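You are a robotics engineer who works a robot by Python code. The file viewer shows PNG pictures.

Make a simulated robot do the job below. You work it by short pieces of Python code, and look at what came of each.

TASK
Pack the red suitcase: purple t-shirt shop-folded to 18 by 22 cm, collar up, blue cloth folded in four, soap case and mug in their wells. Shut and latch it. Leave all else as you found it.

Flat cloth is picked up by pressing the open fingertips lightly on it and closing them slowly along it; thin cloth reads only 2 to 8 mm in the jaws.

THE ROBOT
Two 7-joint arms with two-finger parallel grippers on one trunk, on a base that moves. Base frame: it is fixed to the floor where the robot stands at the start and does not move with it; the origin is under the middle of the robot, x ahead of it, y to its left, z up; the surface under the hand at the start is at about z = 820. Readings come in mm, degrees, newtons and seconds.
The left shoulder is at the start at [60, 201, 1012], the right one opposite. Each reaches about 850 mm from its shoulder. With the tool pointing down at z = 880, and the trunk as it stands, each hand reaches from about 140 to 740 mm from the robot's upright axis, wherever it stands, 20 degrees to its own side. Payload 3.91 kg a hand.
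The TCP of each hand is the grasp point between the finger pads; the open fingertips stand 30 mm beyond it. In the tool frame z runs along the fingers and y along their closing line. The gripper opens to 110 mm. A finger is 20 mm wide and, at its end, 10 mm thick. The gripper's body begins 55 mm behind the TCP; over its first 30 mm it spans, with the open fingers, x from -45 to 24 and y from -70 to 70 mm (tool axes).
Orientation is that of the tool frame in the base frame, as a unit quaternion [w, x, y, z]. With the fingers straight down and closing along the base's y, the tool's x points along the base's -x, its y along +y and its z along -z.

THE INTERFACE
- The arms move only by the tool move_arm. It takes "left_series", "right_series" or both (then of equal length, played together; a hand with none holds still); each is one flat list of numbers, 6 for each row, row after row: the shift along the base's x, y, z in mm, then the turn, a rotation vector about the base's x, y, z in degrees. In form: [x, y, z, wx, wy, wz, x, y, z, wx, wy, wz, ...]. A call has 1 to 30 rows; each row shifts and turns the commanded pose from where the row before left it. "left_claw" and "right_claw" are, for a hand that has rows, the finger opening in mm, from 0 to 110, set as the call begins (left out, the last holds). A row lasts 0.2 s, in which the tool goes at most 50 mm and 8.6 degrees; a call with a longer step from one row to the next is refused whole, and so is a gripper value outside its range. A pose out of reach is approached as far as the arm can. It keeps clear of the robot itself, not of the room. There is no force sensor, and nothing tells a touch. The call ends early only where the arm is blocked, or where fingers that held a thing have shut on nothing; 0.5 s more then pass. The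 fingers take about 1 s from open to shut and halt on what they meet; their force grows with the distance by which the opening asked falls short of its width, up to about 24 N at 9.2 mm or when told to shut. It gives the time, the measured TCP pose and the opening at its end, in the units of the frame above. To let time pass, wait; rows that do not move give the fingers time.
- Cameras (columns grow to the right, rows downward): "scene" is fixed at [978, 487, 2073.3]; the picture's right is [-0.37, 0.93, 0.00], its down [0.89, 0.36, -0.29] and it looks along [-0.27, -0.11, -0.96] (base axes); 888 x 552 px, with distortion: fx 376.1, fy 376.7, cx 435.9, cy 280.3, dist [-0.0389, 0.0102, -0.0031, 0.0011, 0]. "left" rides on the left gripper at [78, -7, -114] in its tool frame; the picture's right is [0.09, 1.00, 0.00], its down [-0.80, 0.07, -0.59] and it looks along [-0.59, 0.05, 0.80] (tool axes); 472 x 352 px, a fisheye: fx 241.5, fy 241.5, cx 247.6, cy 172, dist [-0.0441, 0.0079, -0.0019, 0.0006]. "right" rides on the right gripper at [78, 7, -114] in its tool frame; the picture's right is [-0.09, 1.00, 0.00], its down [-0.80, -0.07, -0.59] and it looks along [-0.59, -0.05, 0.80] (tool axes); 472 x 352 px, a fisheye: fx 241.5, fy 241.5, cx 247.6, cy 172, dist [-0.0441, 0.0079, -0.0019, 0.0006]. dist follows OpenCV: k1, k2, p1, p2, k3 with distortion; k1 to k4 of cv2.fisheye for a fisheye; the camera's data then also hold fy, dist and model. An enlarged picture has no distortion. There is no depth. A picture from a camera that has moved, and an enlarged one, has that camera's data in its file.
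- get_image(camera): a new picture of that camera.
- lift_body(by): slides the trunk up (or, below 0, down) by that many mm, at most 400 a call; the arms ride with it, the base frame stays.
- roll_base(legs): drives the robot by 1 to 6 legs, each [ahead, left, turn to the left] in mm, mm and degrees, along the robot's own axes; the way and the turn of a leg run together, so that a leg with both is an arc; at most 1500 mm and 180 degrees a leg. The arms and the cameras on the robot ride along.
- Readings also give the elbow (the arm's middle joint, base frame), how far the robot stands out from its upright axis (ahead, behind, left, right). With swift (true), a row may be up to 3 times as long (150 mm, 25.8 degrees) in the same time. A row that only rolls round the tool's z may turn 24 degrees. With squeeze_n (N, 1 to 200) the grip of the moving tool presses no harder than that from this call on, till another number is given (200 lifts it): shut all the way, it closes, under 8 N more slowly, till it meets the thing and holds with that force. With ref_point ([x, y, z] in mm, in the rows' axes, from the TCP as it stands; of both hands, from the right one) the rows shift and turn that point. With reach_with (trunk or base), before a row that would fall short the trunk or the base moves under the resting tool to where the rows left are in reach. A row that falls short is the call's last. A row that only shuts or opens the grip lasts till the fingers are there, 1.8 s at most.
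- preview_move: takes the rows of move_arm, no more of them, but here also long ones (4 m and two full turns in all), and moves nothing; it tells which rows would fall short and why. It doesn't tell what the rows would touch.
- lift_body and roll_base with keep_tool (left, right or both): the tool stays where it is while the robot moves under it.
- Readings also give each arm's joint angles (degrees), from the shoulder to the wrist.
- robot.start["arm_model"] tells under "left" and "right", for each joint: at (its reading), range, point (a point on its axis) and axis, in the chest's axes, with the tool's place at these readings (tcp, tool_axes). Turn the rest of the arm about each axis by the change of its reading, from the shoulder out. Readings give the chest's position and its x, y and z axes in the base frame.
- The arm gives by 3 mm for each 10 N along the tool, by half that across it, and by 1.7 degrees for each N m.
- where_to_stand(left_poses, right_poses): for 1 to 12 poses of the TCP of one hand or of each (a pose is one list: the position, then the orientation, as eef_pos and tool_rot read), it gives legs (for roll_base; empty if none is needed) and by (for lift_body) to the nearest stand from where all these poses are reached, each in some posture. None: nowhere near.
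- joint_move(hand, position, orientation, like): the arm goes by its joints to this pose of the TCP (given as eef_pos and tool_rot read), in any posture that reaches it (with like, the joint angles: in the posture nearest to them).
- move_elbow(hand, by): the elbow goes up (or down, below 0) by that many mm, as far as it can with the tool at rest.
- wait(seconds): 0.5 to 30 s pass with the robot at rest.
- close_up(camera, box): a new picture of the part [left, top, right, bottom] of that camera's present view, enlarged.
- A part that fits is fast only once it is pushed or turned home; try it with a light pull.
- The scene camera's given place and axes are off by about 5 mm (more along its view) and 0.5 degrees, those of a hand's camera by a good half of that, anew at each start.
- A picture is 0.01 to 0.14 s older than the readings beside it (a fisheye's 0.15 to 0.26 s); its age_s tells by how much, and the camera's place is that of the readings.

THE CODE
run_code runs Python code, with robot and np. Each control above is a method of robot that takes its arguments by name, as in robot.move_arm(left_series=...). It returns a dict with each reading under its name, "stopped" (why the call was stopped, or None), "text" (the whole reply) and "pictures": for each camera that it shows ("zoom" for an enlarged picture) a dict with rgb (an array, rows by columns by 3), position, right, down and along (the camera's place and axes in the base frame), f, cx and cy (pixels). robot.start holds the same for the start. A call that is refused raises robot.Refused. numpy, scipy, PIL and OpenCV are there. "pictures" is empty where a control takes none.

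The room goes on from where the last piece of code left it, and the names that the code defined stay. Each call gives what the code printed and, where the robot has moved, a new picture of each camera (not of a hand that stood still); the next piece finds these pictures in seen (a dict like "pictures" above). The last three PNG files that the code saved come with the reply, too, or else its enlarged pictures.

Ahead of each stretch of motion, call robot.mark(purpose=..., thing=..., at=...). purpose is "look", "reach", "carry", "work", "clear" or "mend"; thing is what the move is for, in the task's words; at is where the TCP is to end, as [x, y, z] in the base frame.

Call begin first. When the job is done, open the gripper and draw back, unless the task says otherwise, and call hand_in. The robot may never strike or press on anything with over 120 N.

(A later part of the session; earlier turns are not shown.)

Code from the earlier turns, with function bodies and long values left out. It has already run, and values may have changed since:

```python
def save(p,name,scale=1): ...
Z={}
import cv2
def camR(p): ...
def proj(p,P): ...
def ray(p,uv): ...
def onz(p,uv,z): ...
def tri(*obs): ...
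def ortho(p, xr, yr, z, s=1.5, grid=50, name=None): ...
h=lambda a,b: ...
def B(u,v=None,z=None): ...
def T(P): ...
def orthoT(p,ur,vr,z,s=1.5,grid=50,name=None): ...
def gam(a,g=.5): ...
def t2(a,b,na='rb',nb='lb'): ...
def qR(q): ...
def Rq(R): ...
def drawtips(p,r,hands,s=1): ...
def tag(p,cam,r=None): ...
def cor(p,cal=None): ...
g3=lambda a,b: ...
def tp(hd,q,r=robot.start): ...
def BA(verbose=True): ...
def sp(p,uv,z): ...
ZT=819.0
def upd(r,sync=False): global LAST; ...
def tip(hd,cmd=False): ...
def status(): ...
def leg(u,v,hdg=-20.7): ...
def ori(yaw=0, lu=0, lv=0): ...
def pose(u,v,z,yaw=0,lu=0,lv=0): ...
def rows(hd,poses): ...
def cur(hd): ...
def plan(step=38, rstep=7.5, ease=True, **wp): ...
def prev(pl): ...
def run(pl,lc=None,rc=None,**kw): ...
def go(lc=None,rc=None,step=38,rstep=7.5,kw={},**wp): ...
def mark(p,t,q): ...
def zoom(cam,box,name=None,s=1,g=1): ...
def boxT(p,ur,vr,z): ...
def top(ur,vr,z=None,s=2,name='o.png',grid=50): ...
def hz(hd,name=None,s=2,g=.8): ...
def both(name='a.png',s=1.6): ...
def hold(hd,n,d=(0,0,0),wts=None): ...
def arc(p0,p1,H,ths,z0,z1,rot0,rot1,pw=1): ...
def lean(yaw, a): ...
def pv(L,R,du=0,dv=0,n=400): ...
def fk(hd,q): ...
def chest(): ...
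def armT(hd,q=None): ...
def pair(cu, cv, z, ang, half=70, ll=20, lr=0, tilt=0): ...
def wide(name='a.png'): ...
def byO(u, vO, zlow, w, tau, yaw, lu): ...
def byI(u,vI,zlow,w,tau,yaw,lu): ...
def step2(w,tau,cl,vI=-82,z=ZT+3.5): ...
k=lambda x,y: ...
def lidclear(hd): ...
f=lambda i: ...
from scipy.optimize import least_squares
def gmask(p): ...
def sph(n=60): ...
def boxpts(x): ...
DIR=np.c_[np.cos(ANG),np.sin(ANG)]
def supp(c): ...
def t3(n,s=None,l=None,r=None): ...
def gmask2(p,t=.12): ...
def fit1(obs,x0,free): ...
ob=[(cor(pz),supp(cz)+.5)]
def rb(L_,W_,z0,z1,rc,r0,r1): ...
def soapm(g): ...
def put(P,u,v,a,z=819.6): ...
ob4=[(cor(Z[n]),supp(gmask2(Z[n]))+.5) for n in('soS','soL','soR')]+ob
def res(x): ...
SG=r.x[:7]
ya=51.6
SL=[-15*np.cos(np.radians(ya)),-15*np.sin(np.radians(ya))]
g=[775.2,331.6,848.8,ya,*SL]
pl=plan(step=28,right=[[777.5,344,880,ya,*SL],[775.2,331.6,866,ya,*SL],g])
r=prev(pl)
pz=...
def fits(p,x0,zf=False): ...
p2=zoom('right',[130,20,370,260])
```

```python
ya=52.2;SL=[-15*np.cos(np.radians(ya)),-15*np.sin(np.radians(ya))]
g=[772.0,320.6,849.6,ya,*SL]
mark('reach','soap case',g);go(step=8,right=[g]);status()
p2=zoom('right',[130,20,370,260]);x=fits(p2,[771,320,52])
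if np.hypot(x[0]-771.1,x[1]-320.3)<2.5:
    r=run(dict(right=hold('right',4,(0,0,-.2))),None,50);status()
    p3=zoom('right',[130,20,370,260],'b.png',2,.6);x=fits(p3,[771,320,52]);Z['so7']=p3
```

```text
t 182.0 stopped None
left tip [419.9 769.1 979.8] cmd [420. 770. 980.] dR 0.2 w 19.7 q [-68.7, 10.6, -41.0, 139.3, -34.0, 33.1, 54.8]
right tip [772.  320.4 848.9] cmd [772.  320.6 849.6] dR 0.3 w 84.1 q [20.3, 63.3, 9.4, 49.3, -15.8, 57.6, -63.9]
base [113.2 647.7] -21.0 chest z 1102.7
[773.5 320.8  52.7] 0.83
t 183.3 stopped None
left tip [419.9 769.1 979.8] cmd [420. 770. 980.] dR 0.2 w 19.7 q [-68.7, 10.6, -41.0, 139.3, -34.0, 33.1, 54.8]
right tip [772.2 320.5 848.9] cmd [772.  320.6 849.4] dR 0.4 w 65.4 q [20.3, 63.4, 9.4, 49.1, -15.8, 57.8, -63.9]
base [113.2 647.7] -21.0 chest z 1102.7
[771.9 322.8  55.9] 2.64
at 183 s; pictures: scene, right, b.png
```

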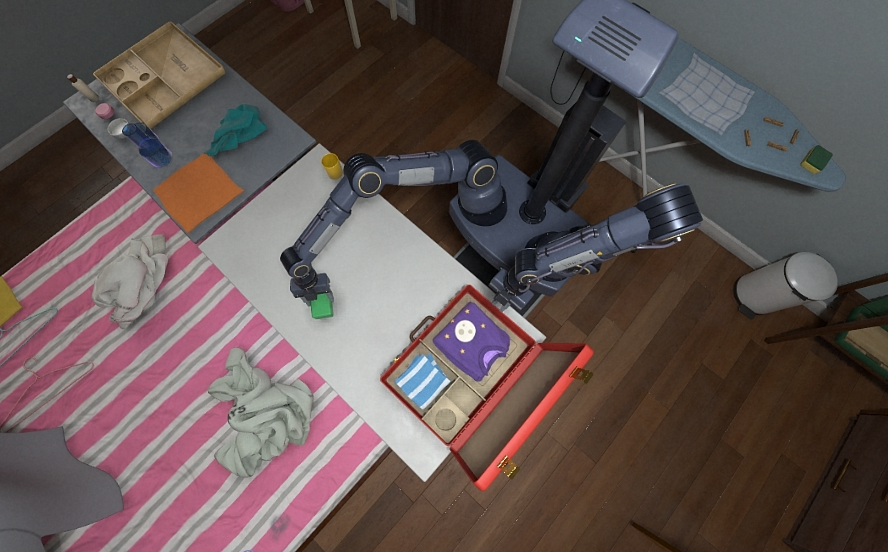

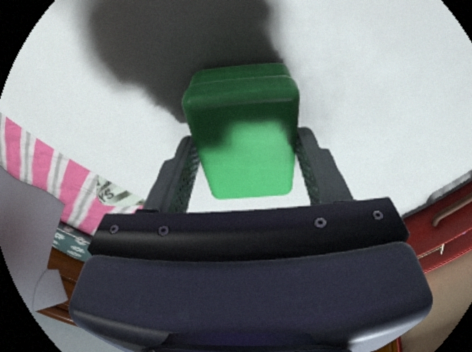

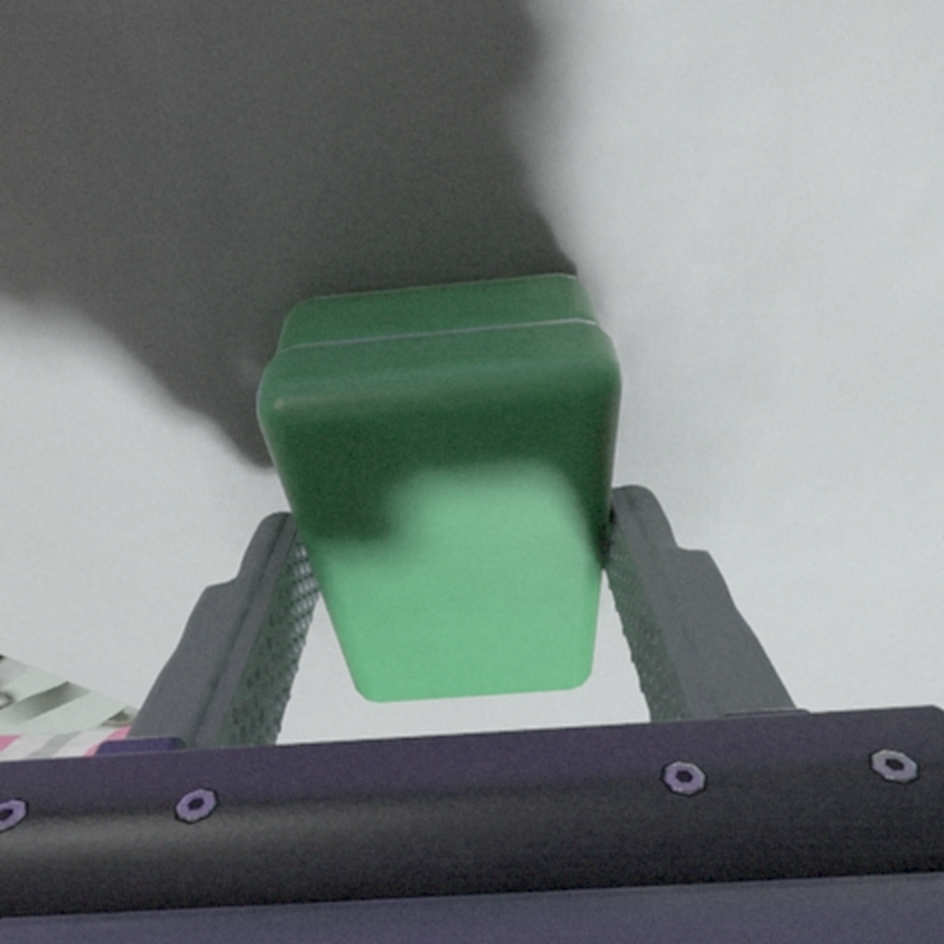

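```python
g=[678.5,868,908,90,0,-15]
pl=plan(right=[[768,330,885,53,*SL],[725,520,965,72,-4.6,-14.3],[685,770,965,88,-.5,-15],[678.5,860,935,90,0,-15],g])
r=prev(pl)
if 'every row' in r['text']:
    mark('carry','soap case',g);run(pl);status();lidclear('right')
    Z['so8']=zoom('right',[130,20,370,260],'b.png',2,.6)
    Z['so9']=top((620,830),(790,950),ZT+50,5,'o.png',20)
```

```text
18 rows: every row is in reach
t 187.4 stopped None
left tip [420.  770.5 979.7] cmd [420. 770. 980.] dR 0.2 w 19.7 q [-68.7, 10.6, -41.0, 139.3, -34.0, 33.1, 54.9]
right tip [678.9 869.6 907.6] cmd [678.5 868.  908. ] dR 0.2 w 65.4 q [-30.9, 83.7, 15.5, 32.5, -21.0, 68.3, -49.0]
base [113.2 647.7] -21.0 chest z 1102.7
right elbow [ 459.2  594.1 1196.8] axis-to-lid min 77 at [676.9 862.1 937.2]
at 187 s; pictures: scene, right, b.png, o.png
```

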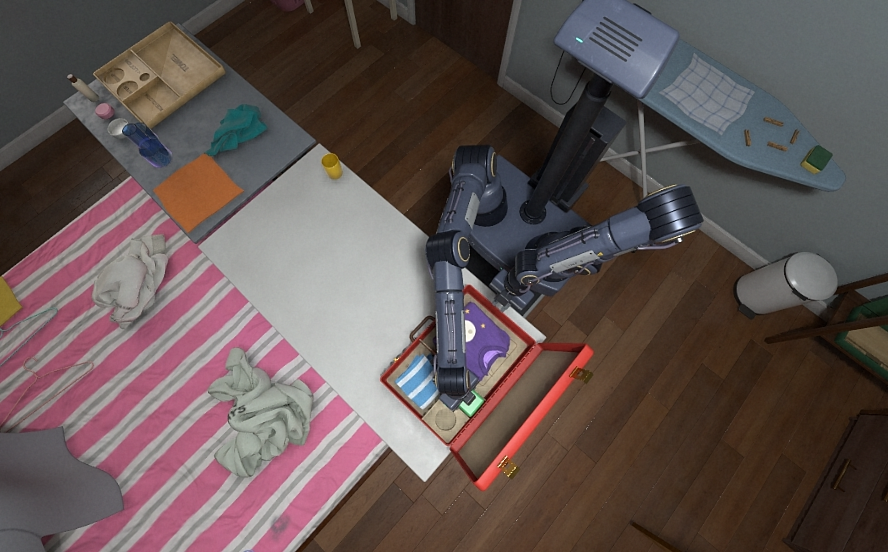

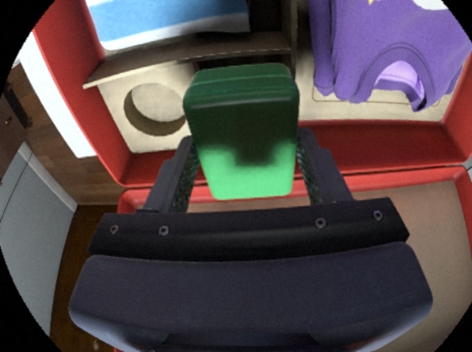

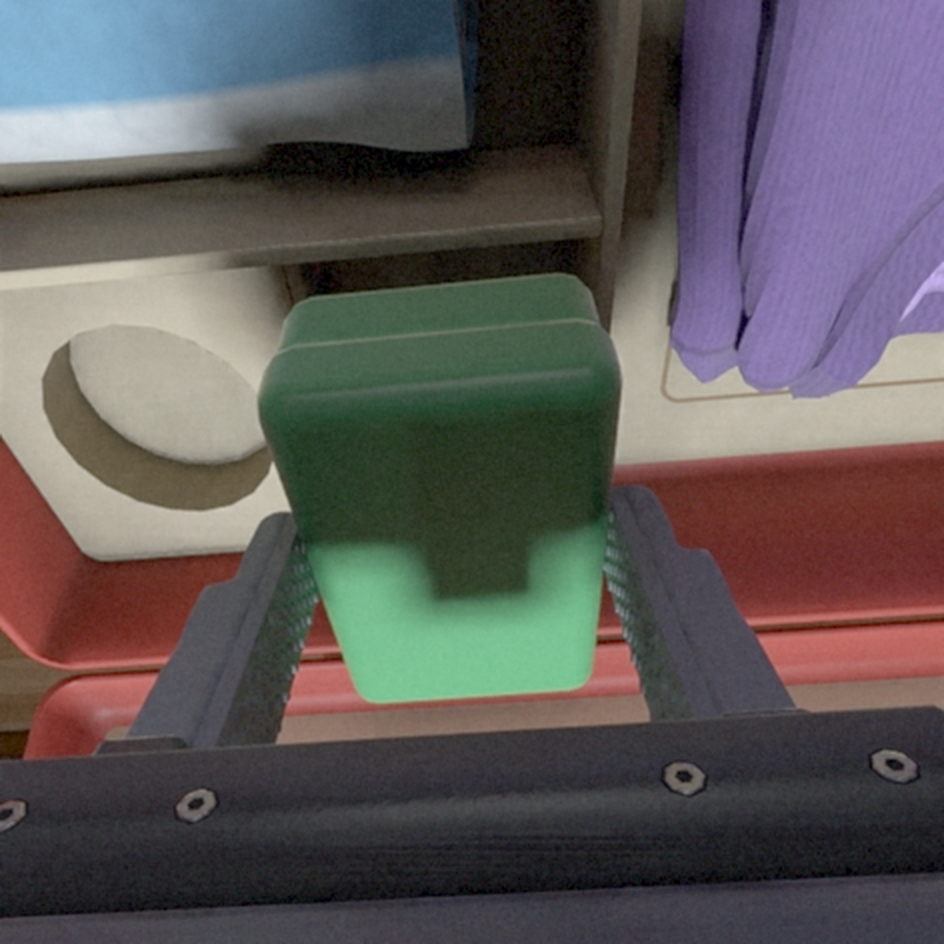

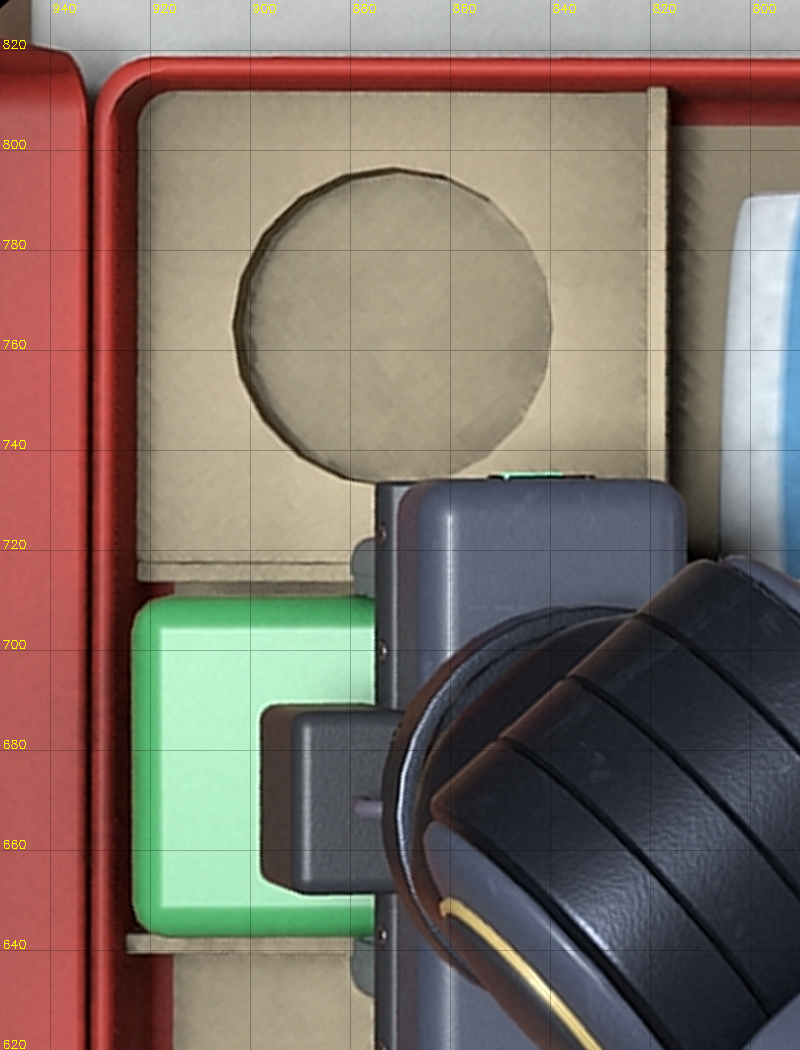

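```python
g=[677.9,871.8,875,90,0,-15]
mark('carry','soap case',g);go(step=8,right=[[677.9,871.8,902,90,0,-15],g]);status()
Z['so8']=zoom('right',[130,20,370,260],'b.png',2,.6)
Z['so9']=top((620,830),(790,950),ZT+55,5,'o.png',20)
```

```text
t 189.6 stopped None
left tip [420.  770.5 979.6] cmd [420. 770. 980.] dR 0.2 w 19.7 q [-68.7, 10.6, -41.0, 139.3, -34.0, 33.1, 54.8]
right tip [677.8 873.1 875.1] cmd [677.9 871.8 875. ] dR 0.2 w 65.4 q [-30.4, 86.7, 15.1, 32.3, -21.2, 65.4, -49.3]
base [113.2 647.7] -21.0 chest z 1102.7
at 190 s; pictures: scene, right, b.png, o.png
```

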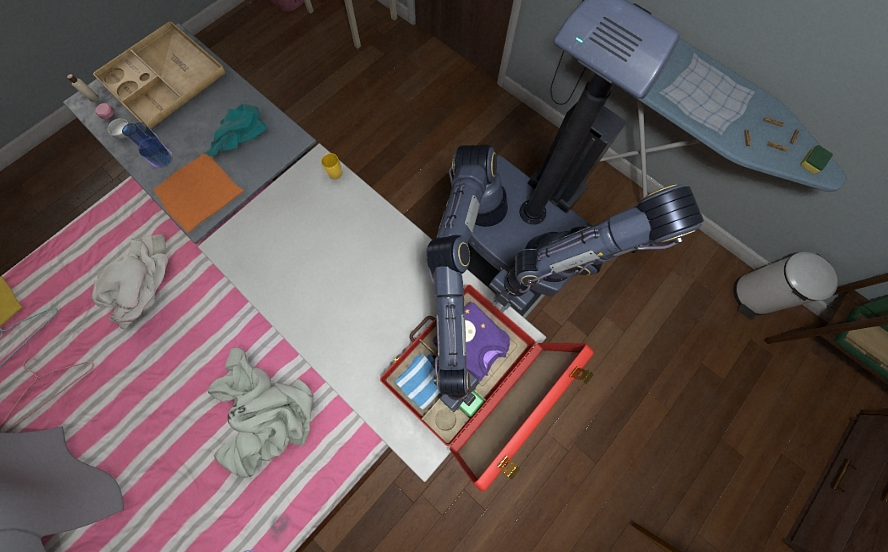

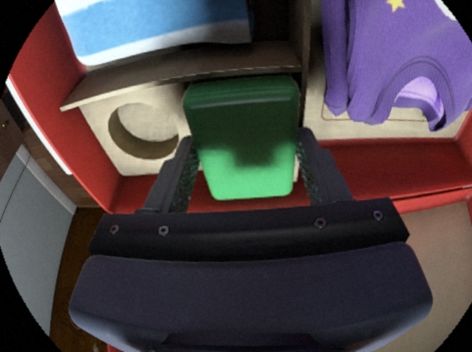

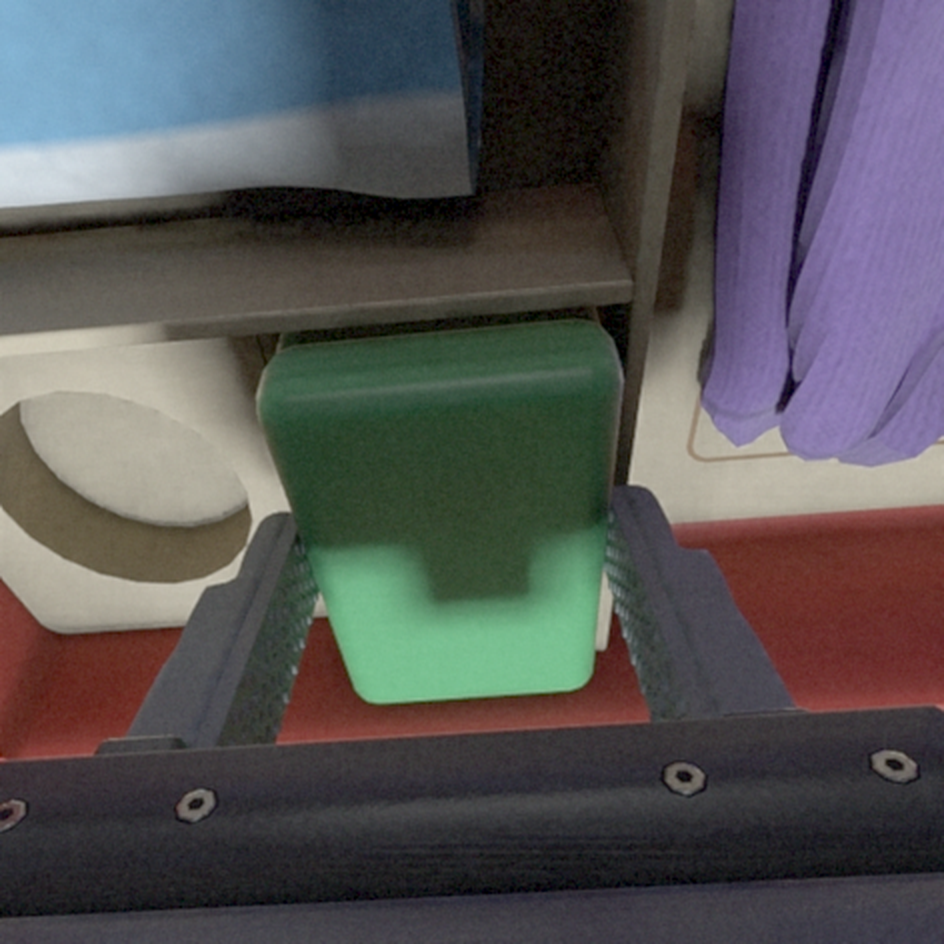

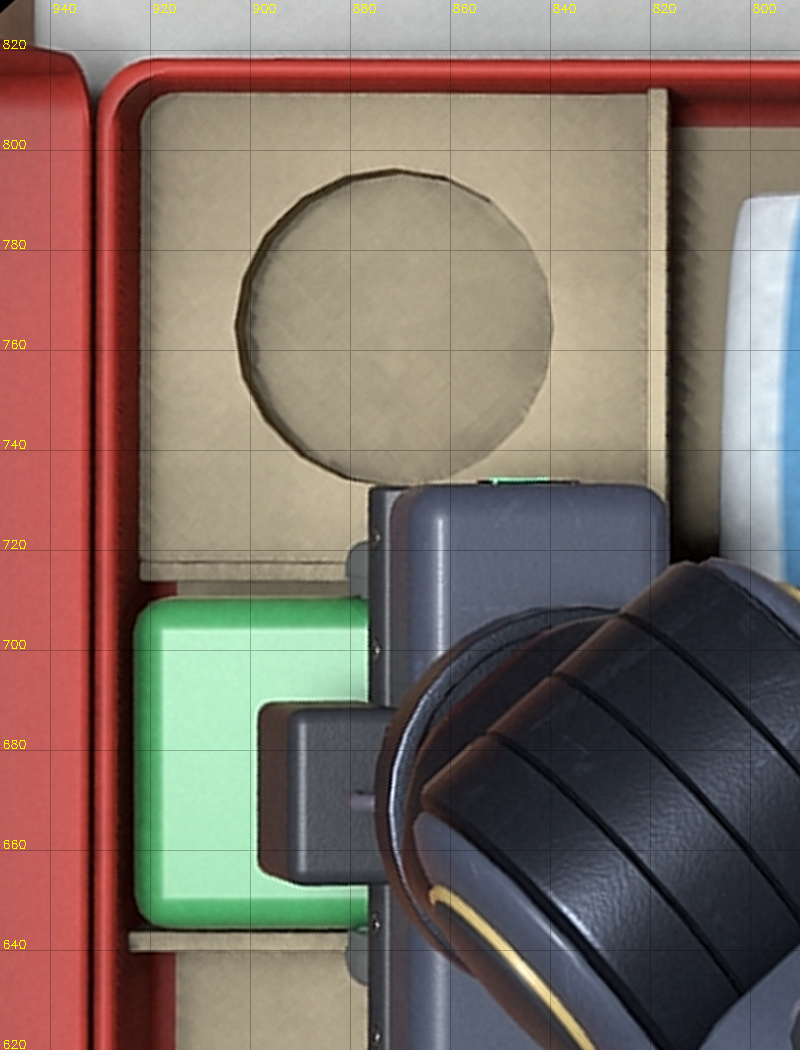

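```python
mark('carry','soap case',[678.4,871.8,873.3])
go(step=8,right=[[678.4,871.8,873.3,90,0,-15]]);status()
mark('clear','soap case',[678.4,871.8,874]);run(dict(right=hold('right',4,(0,0,.6))),None,71);status()
Z['so8']=zoom('right',[130,20,370,260],'b.png',2,.6)
Z['so9']=top((620,830),(790,950),ZT+45,5,'o.png',20)
```

```text
t 190.4 stopped None
left tip [420.  770.5 979.6] cmd [420. 770. 980.] dR 0.2 w 19.7 q [-68.7, 10.6, -41.0, 139.3, -34.0, 33.1, 54.8]
right tip [678.2 872.5 873. ] cmd [678.4 871.8 873.3] dR 0.2 w 65.4 q [-30.3, 86.9, 15.1, 32.1, -21.2, 65.4, -49.4]
base [113.2 647.7] -21.0 chest z 1102.7
t 191.7 stopped None
left tip [419.9 770.5 979.6] cmd [420. 770. 980.] dR 0.2 w 19.7 q [-68.7, 10.6, -41.0, 139.3, -33.9, 33.1, 54.8]
right tip [678.5 872.7 873. ] cmd [678.4 871.8 873.9] dR 0.2 w 71.4 q [-30.3, 87.1, 15.1, 31.7, -21.2, 65.6, -49.5]
base [113.2 647.7] -21.0 chest z 1102.7
at 192 s; pictures: scene, right, b.png, o.png
```

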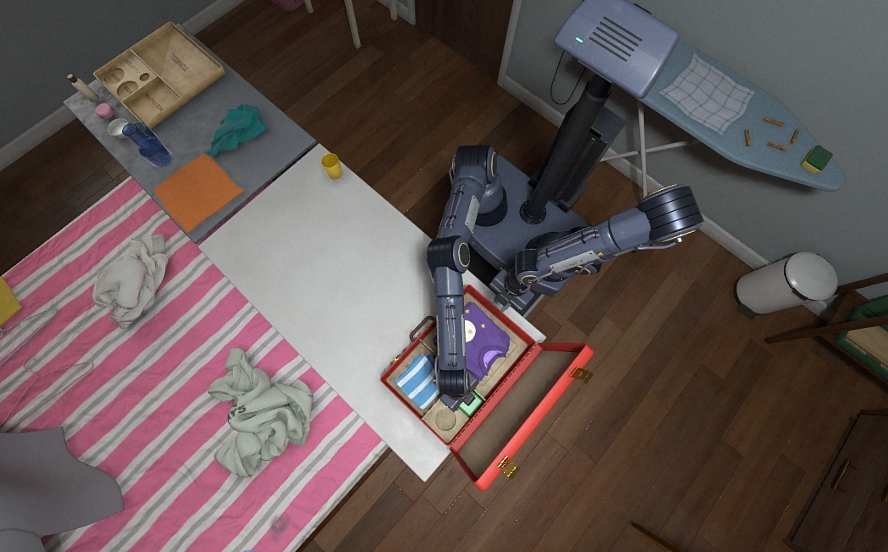

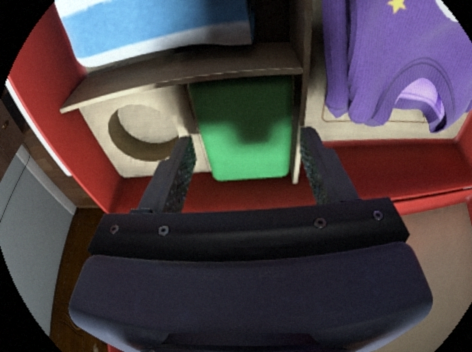

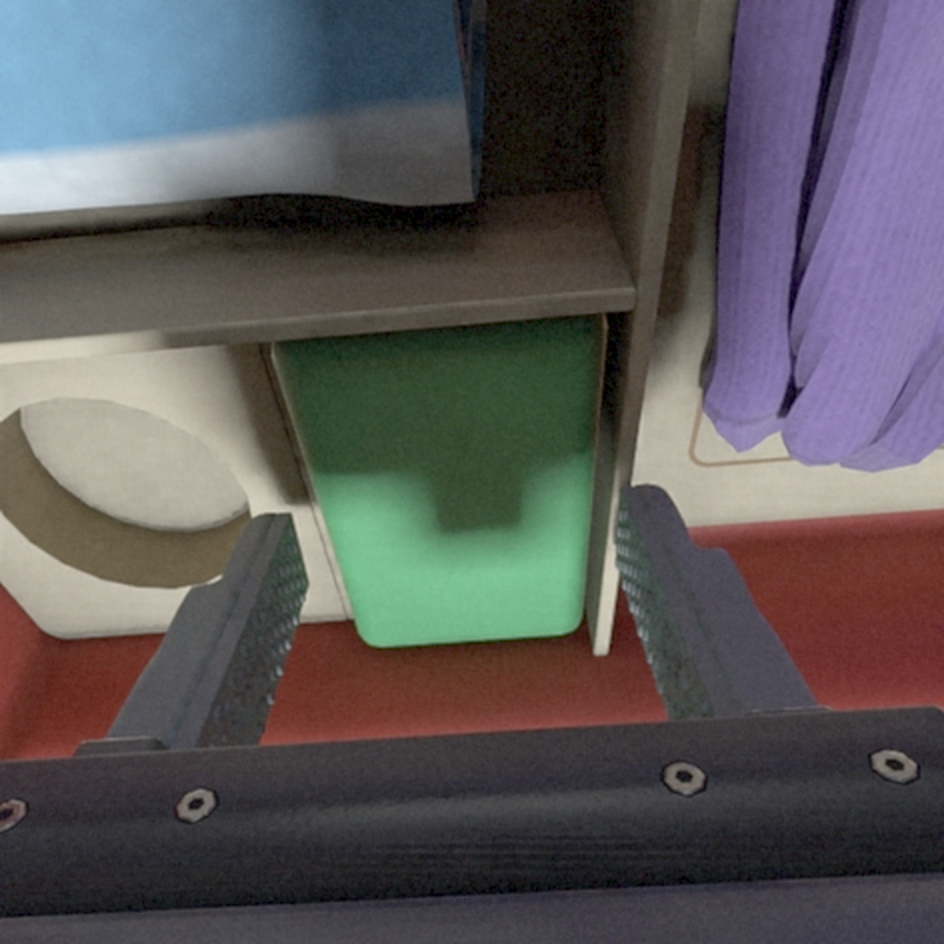

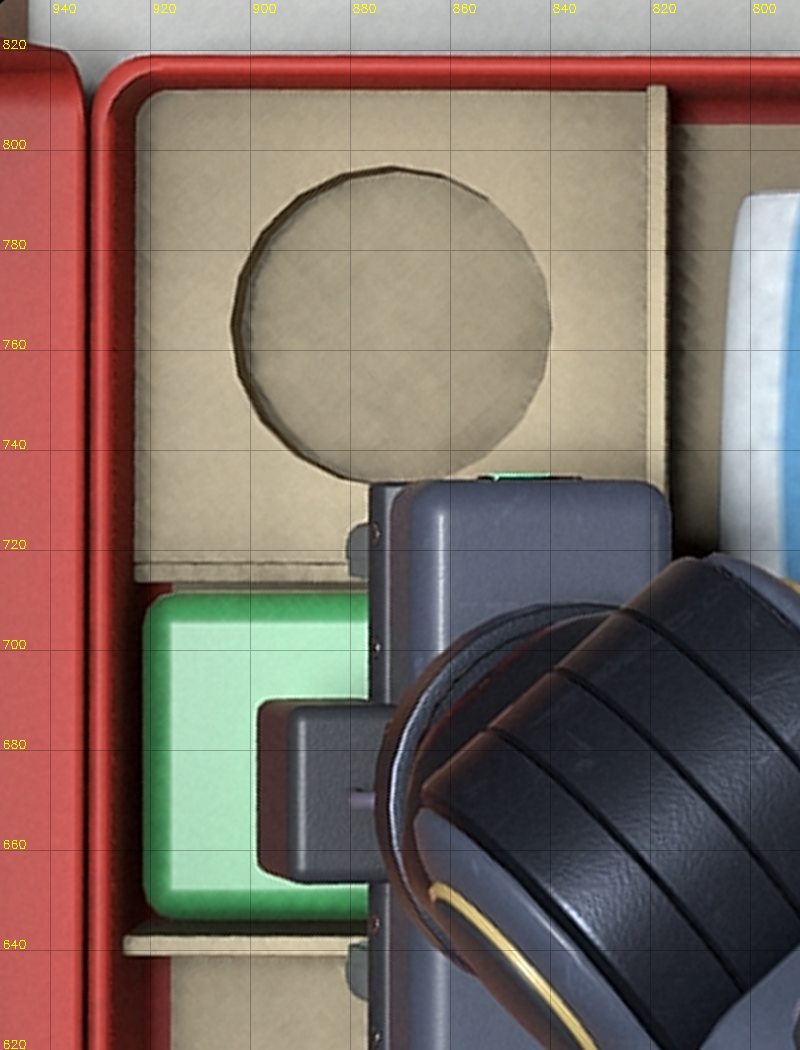

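```python
p=zoom('scene',[305,140,360,190],'s.png',1.5);Z['mugS']=p
for a in (22,28,34):
  for y2 in (36,):
    y1=-60
    print(a,y2);pv(None,[[670,800,960,80,0,-15],[600,400,1000,10,-15,0],[420,60,960,*lean(y1,-a)],[392,-28,875,*lean(y1,-a)],[420,60,1000,*lean(y1,-a)],[650,500,1000,*lean(0,-a)],[765,873,960,*lean(y2,-a)],[765,873,880,*lean(y2,-a)]],n=300)
```

```text
22 36
every row is in reach
28 36
every row is in reach
34 36
every row is in reach
at 192 s; pictures: scene, s.png
```

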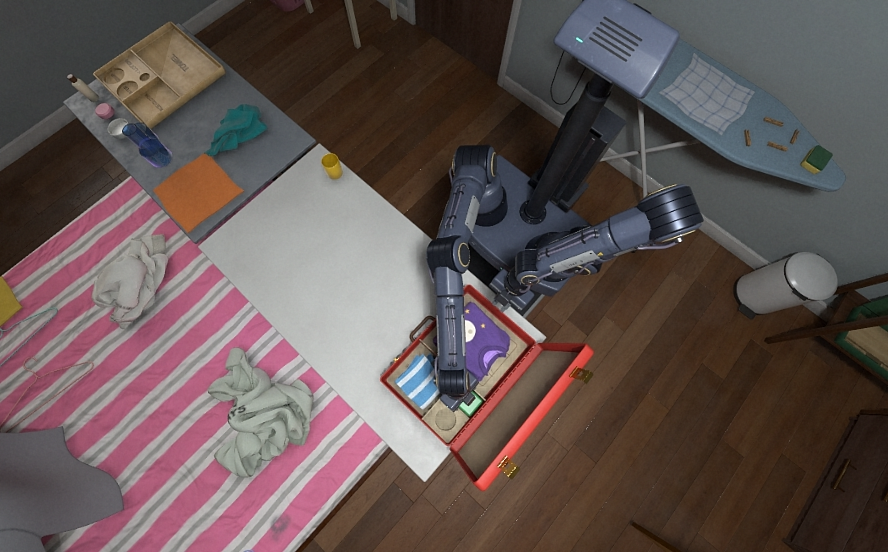

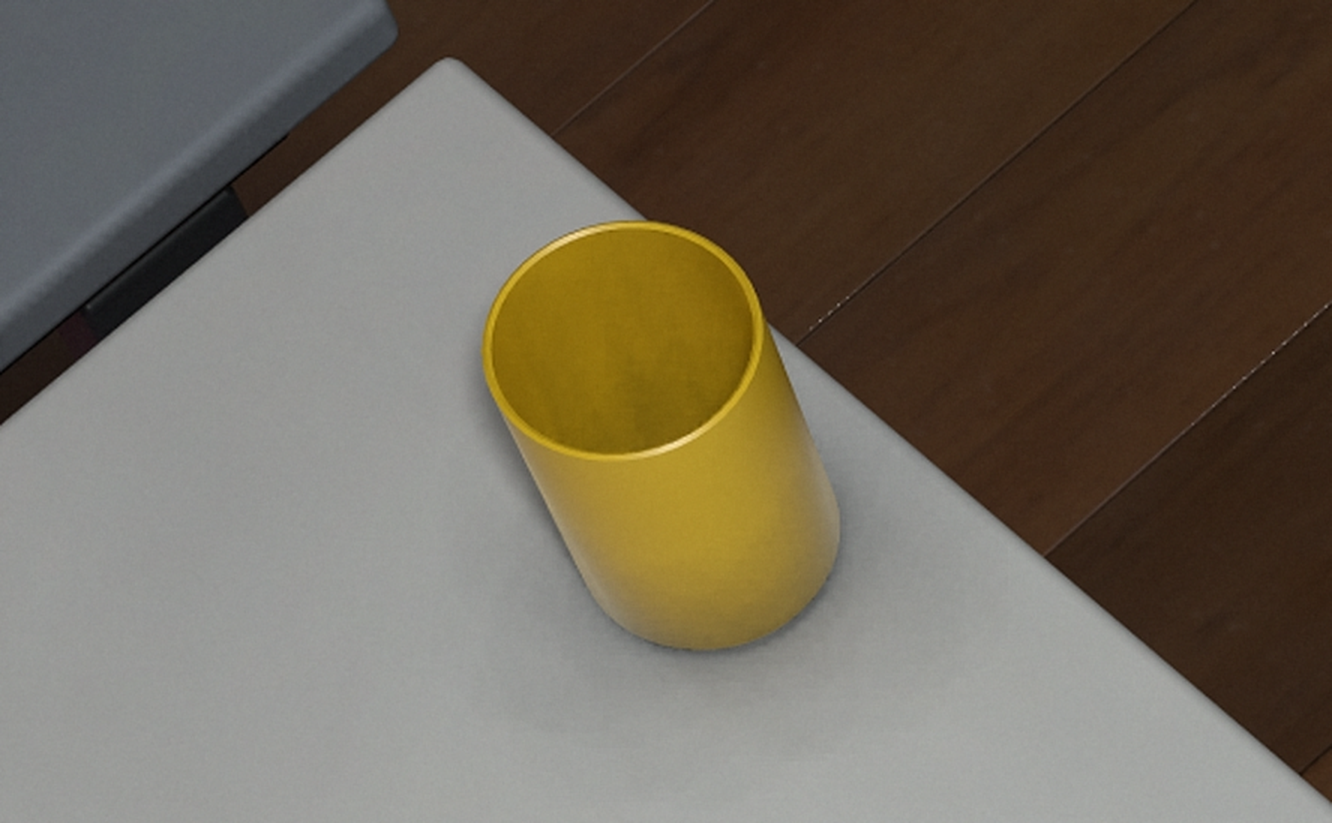

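```python
def ymask(p,t=.25):
    a=cv2.GaussianBlur(p['rgb'],(0,0),.8).astype(float);g=np.minimum(a[...,0],a[...,1])-a[...,2]
    m=((g/(a.sum(2)/3+20)>t)&(a[...,1]>.68*a[...,0])&(g>14)).astype(np.uint8)
    m=cv2.morphologyEx(m,cv2.MORPH_OPEN,np.ones((3,3),np.uint8))
    return max(cv2.findContours(m,cv2.RETR_EXTERNAL,cv2.CHAIN_APPROX_NONE)[0],key=cv2.contourArea)[:,0].astype(float)
TH=np.radians(np.arange(0,360,5))
def circ(u,v,z,r): return np.c_[u+r*np.cos(TH),v+r*np.sin(TH),np.full(len(TH),z)]
def mugp(x,z0=819.6): return np.vstack([circ(x[0],x[1],z0+1,x[2]),circ(x[0],x[1],z0+x[4],x[3])])
def fitm(ps,x0,free,t=.2):
    ob=[(cor(p),supp(ymask(p,t))+.5) for p in ps];x0=np.array(x0,float)
    def res(y):
        x=x0.copy();x[free]=y;o=[]
        for p,s in ob:
            q=proj(p,B(mugp(x)));sc=np.linalg.norm(p['position']-B(x[0],x[1],860))/p['f'];o+=list((supp(q)-s)*sc)
        return np.array(o)
    r=least_squares(res,x0[free],diff_step=1e-4);x=x0.copy();x[free]=r.x;print(x.round(1),np.sqrt(np.mean(r.fun**2)).round(2));return x
def drawm(p,x,name,s=1.5,z0=819.6,g=1):
    im=gam(p['rgb'],g).copy();q=proj(cor(p),B(mugp(x,z0)))
    for c in (q[:72],q[72:]): cv2.polylines(im,[(c*16).astype(np.int32)],True,(255,0,0),1,cv2.LINE_AA,4)
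    save(im,name,s)
MUG=fitm([Z['mugS']],[392,-28,28,31,78],[0,1,2,3,4],.15);drawm(Z['mugS'],MUG,'s.png')
```

```text
[392.8 -27.7  29.4  31.6  79.1] 0.15
at 192 s; pictures: s.png
```

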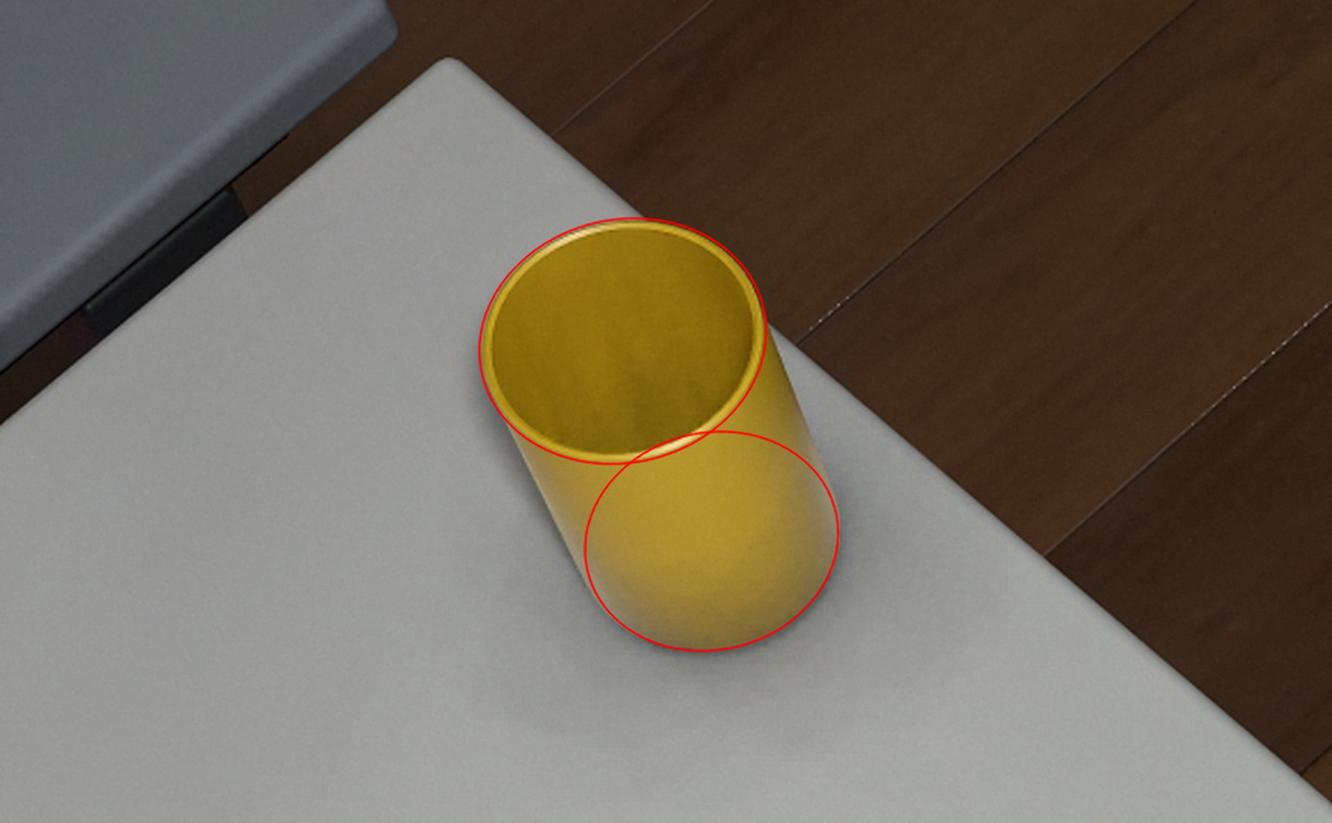

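```python
A=28;y1=-60
def mg(u,v,yaw,z,back=0):
    d=np.array([np.cos(np.radians(yaw)),np.sin(np.radians(yaw))]);s,c=np.sin(np.radians(A)),np.cos(np.radians(A))
    q=np.array([u,v])+d*(6.6-back*s);return [q[0],q[1],z+back*c,*lean(yaw,-A)]
g=mg(392.8,-27.7,y1,878,55)
pl=plan(step=44,right=[[675,850,930,86,-1,-16],[655,700,975,62,-9,-17],[560,350,985,0,-24,0],[420,90,965,*lean(-48,-A)],g])
r=prev(pl)
if 'every row' in r['text']:
    mark('reach','mug',g);run(pl,None,90);status()
    Z['m1']=zoom('right',[130,0,370,240]);Z['m1S']=zoom('scene',[305,140,360,190])
    x=fitm([Z['m1']],MUG,[0,1]);x=fitm([Z['m1']],MUG,[0,1,2,3,4]);drawm(Z['m1'],x,'b.png',2,g=.7)
```

```text
25 rows: every row is in reach
t 197.8 stopped None
left tip [419.7 768.7 980.1] cmd [420. 770. 980.] dR 0.2 w 19.7 q [-68.5, 10.8, -41.0, 139.2, -33.8, 33.0, 54.5]
right tip [383.6 -10.5 926.1] cmd [383.2 -11.1 926.6] dR 0.3 w 90.4 q [46.7, 18.5, -20.9, 105.4, 8.1, 11.3, -14.4]
base [113.2 647.7] -21.0 chest z 1102.7
[396.2 -25.6  29.4  31.6  79.1] 0.78
[395.6 -24.4  28.6  30.2  81.6] 0.54
at 198 s; pictures: scene, right, b.png
```

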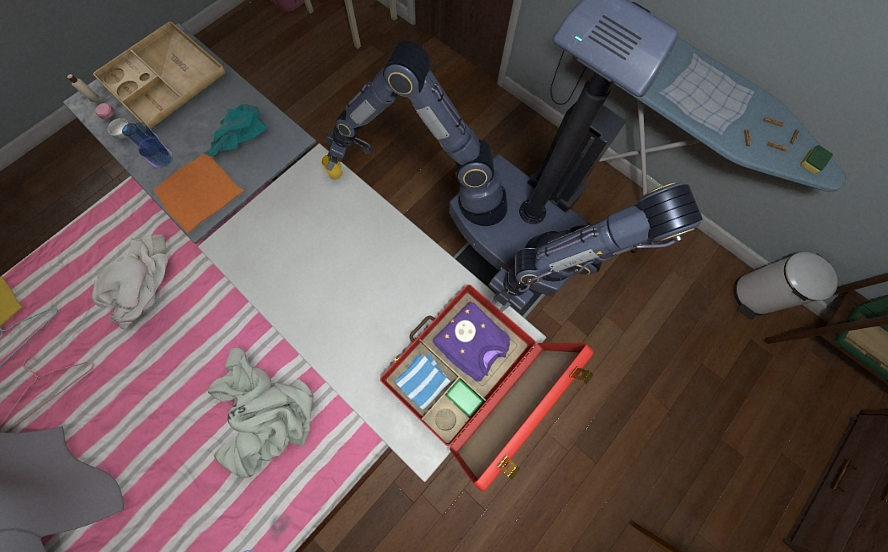

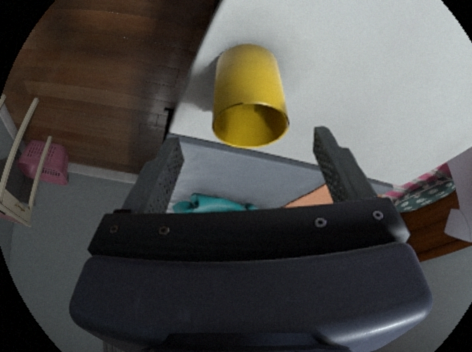

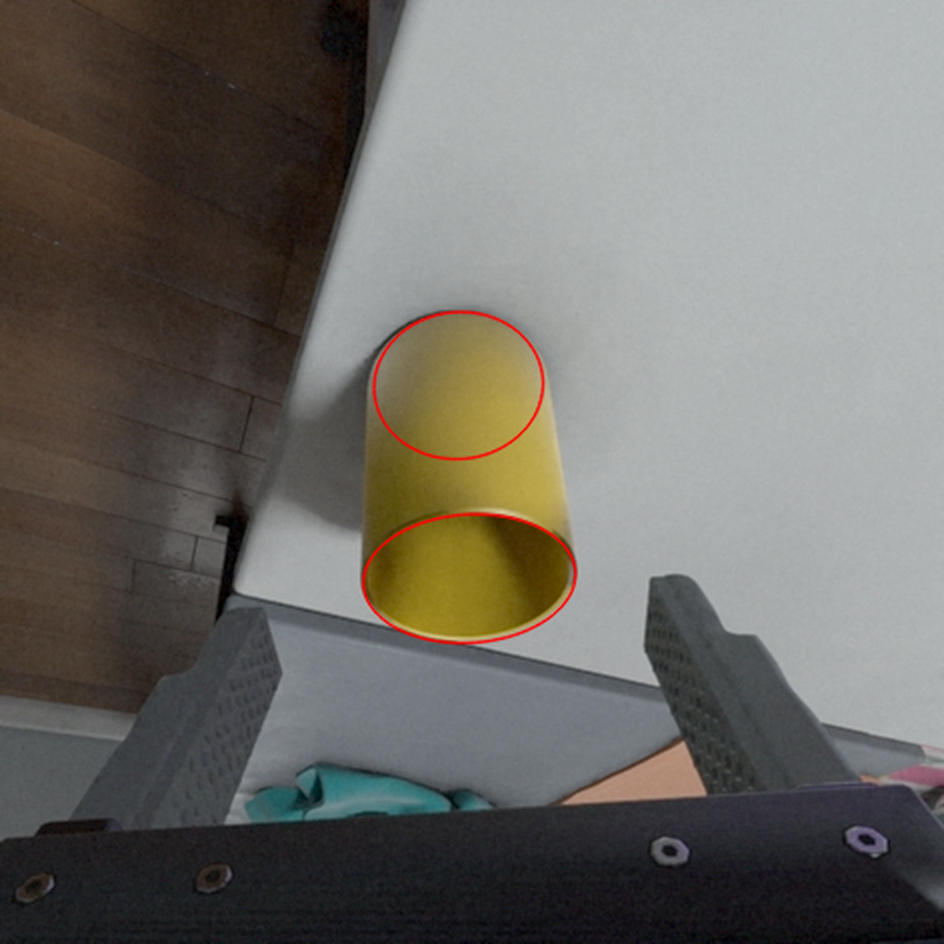

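```python
g=mg(395.7,-25.8,y1,878.5)
mark('reach','mug',g);go(step=22,right=[mg(395.7,-25.8,y1,878.5,25),g],rc=78);status()
p=zoom('right',[130,0,370,240]);x=fitm([p],[396,-25,29,30.8,80],[0,1])
if np.hypot(x[0]-395.7,x[1]+25.8)<4:
    run(dict(right=hold('right',4,(0,0,-.2))),None,50,squeeze_n=15);status()
    p=zoom('right',[130,0,370,240]);x=fitm([p],[396,-25,29,30.8,80],[0,1]);Z['m2']=p
drawm(p,x,'b.png',2,g=.7)
```

```text
t 199.0 stopped None
left tip [419.8 768.4 980.1] cmd [420. 770. 980.] dR 0.2 w 19.7 q [-68.5, 10.8, -41.0, 139.2, -33.8, 33.0, 54.5]
right tip [399.5 -31.1 877.7] cmd [399.  -31.5 878.5] dR 0.3 w 78.4 q [53.1, 27.5, -14.5, 100.1, 10.7, 7.1, -16.6]
base [113.2 647.7] -21.0 chest z 1102.7
[395.8 -26.6  29.   30.8  80. ] 0.98
t 201.0 stopped None
left tip [419.8 768.6 980.1] cmd [420. 770. 980.] dR 0.2 w 19.7 q [-68.5, 10.8, -41.0, 139.2, -33.8, 33.0, 54.5]
right tip [399.3 -30.9 877.6] cmd [399.  -31.5 878.3] dR 0.4 w 61.0 q [53.0, 27.5, -14.7, 99.9, 10.7, 7.4, -16.5]
base [113.2 647.7] -21.0 chest z 1102.7
[396.6 -26.   29.   30.8  80. ] 0.61
at 201 s; pictures: scene, right, b.png
```

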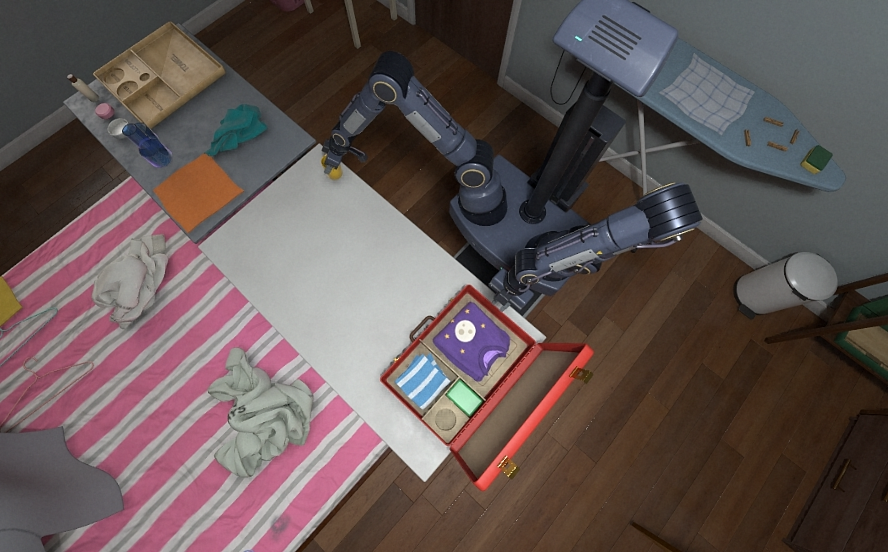

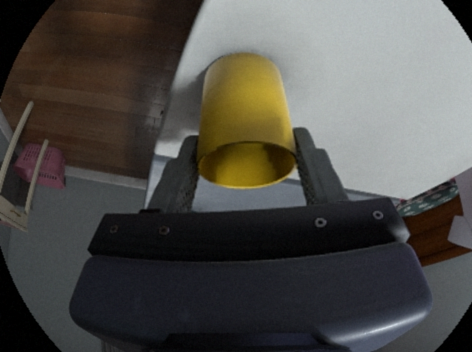

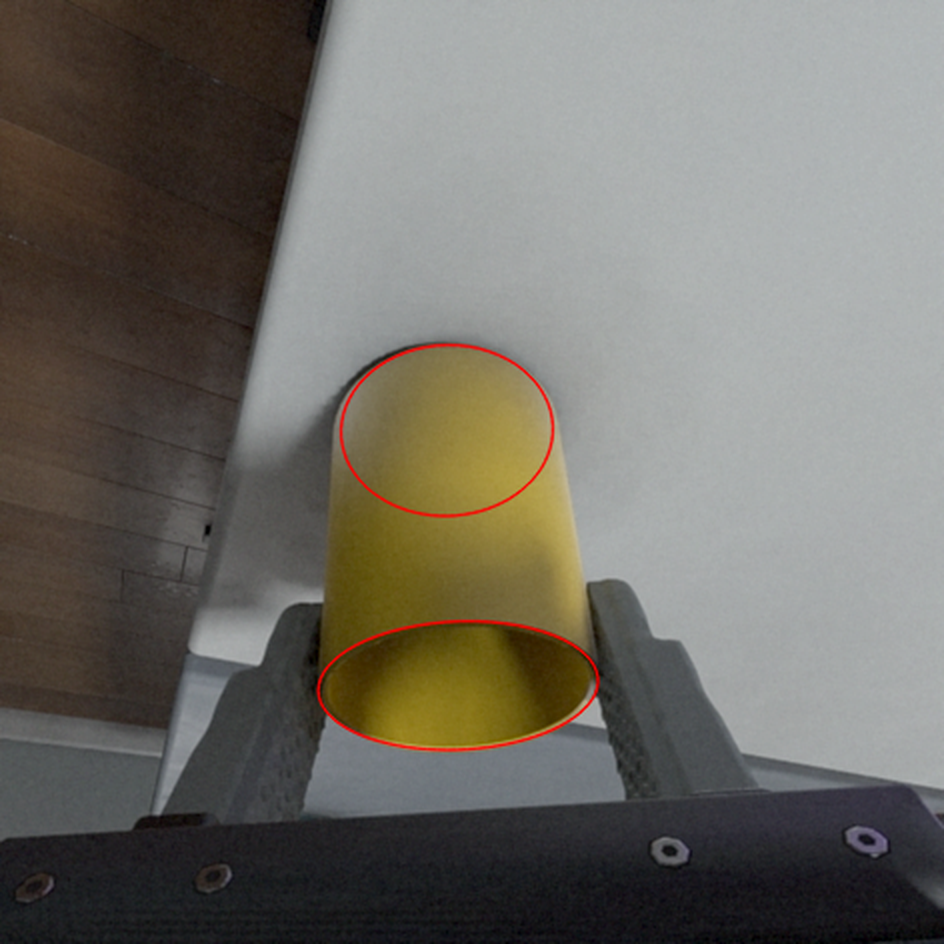

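```python
y2=36
g=mg(765,872,y2,919)
pl=plan(step=42,right=[[403,-22,910,*lean(-59,-A)],[490,160,975,*lean(-36,-A)],[650,540,995,*lean(10,-A)],[745,800,985,*lean(32,-A)],mg(764,869,y2,950),g])
r=prev(pl)
if 'every row' in r['text']:
    mark('carry','mug',g);run(pl);status();lidclear('right')
    Z['m3']=zoom('right',[130,0,370,240],'b.png',2,.7)
    Z['m3S']=top((680,830),(800,950),ZT+32,6,'o.png',20)
```

```text
27 rows: every row is in reach
t 207.5 stopped None
left tip [420.  770.5 979.6] cmd [420. 770. 980.] dR 0.2 w 19.7 q [-68.7, 10.6, -41.0, 139.3, -34.0, 33.1, 54.8]
right tip [770.2 876.7 917.7] cmd [770.3 875.9 919. ] dR 0.4 w 61.0 q [-35.3, 85.1, -1.8, 30.2, -16.9, 49.0, 4.1]
base [113.2 647.7] -21.0 chest z 1102.7
right elbow [ 445.9  617.8 1196.6] axis-to-lid min 73 at [757.3 868.2 944.5]
at 208 s; pictures: scene, right, b.png, o.png
```

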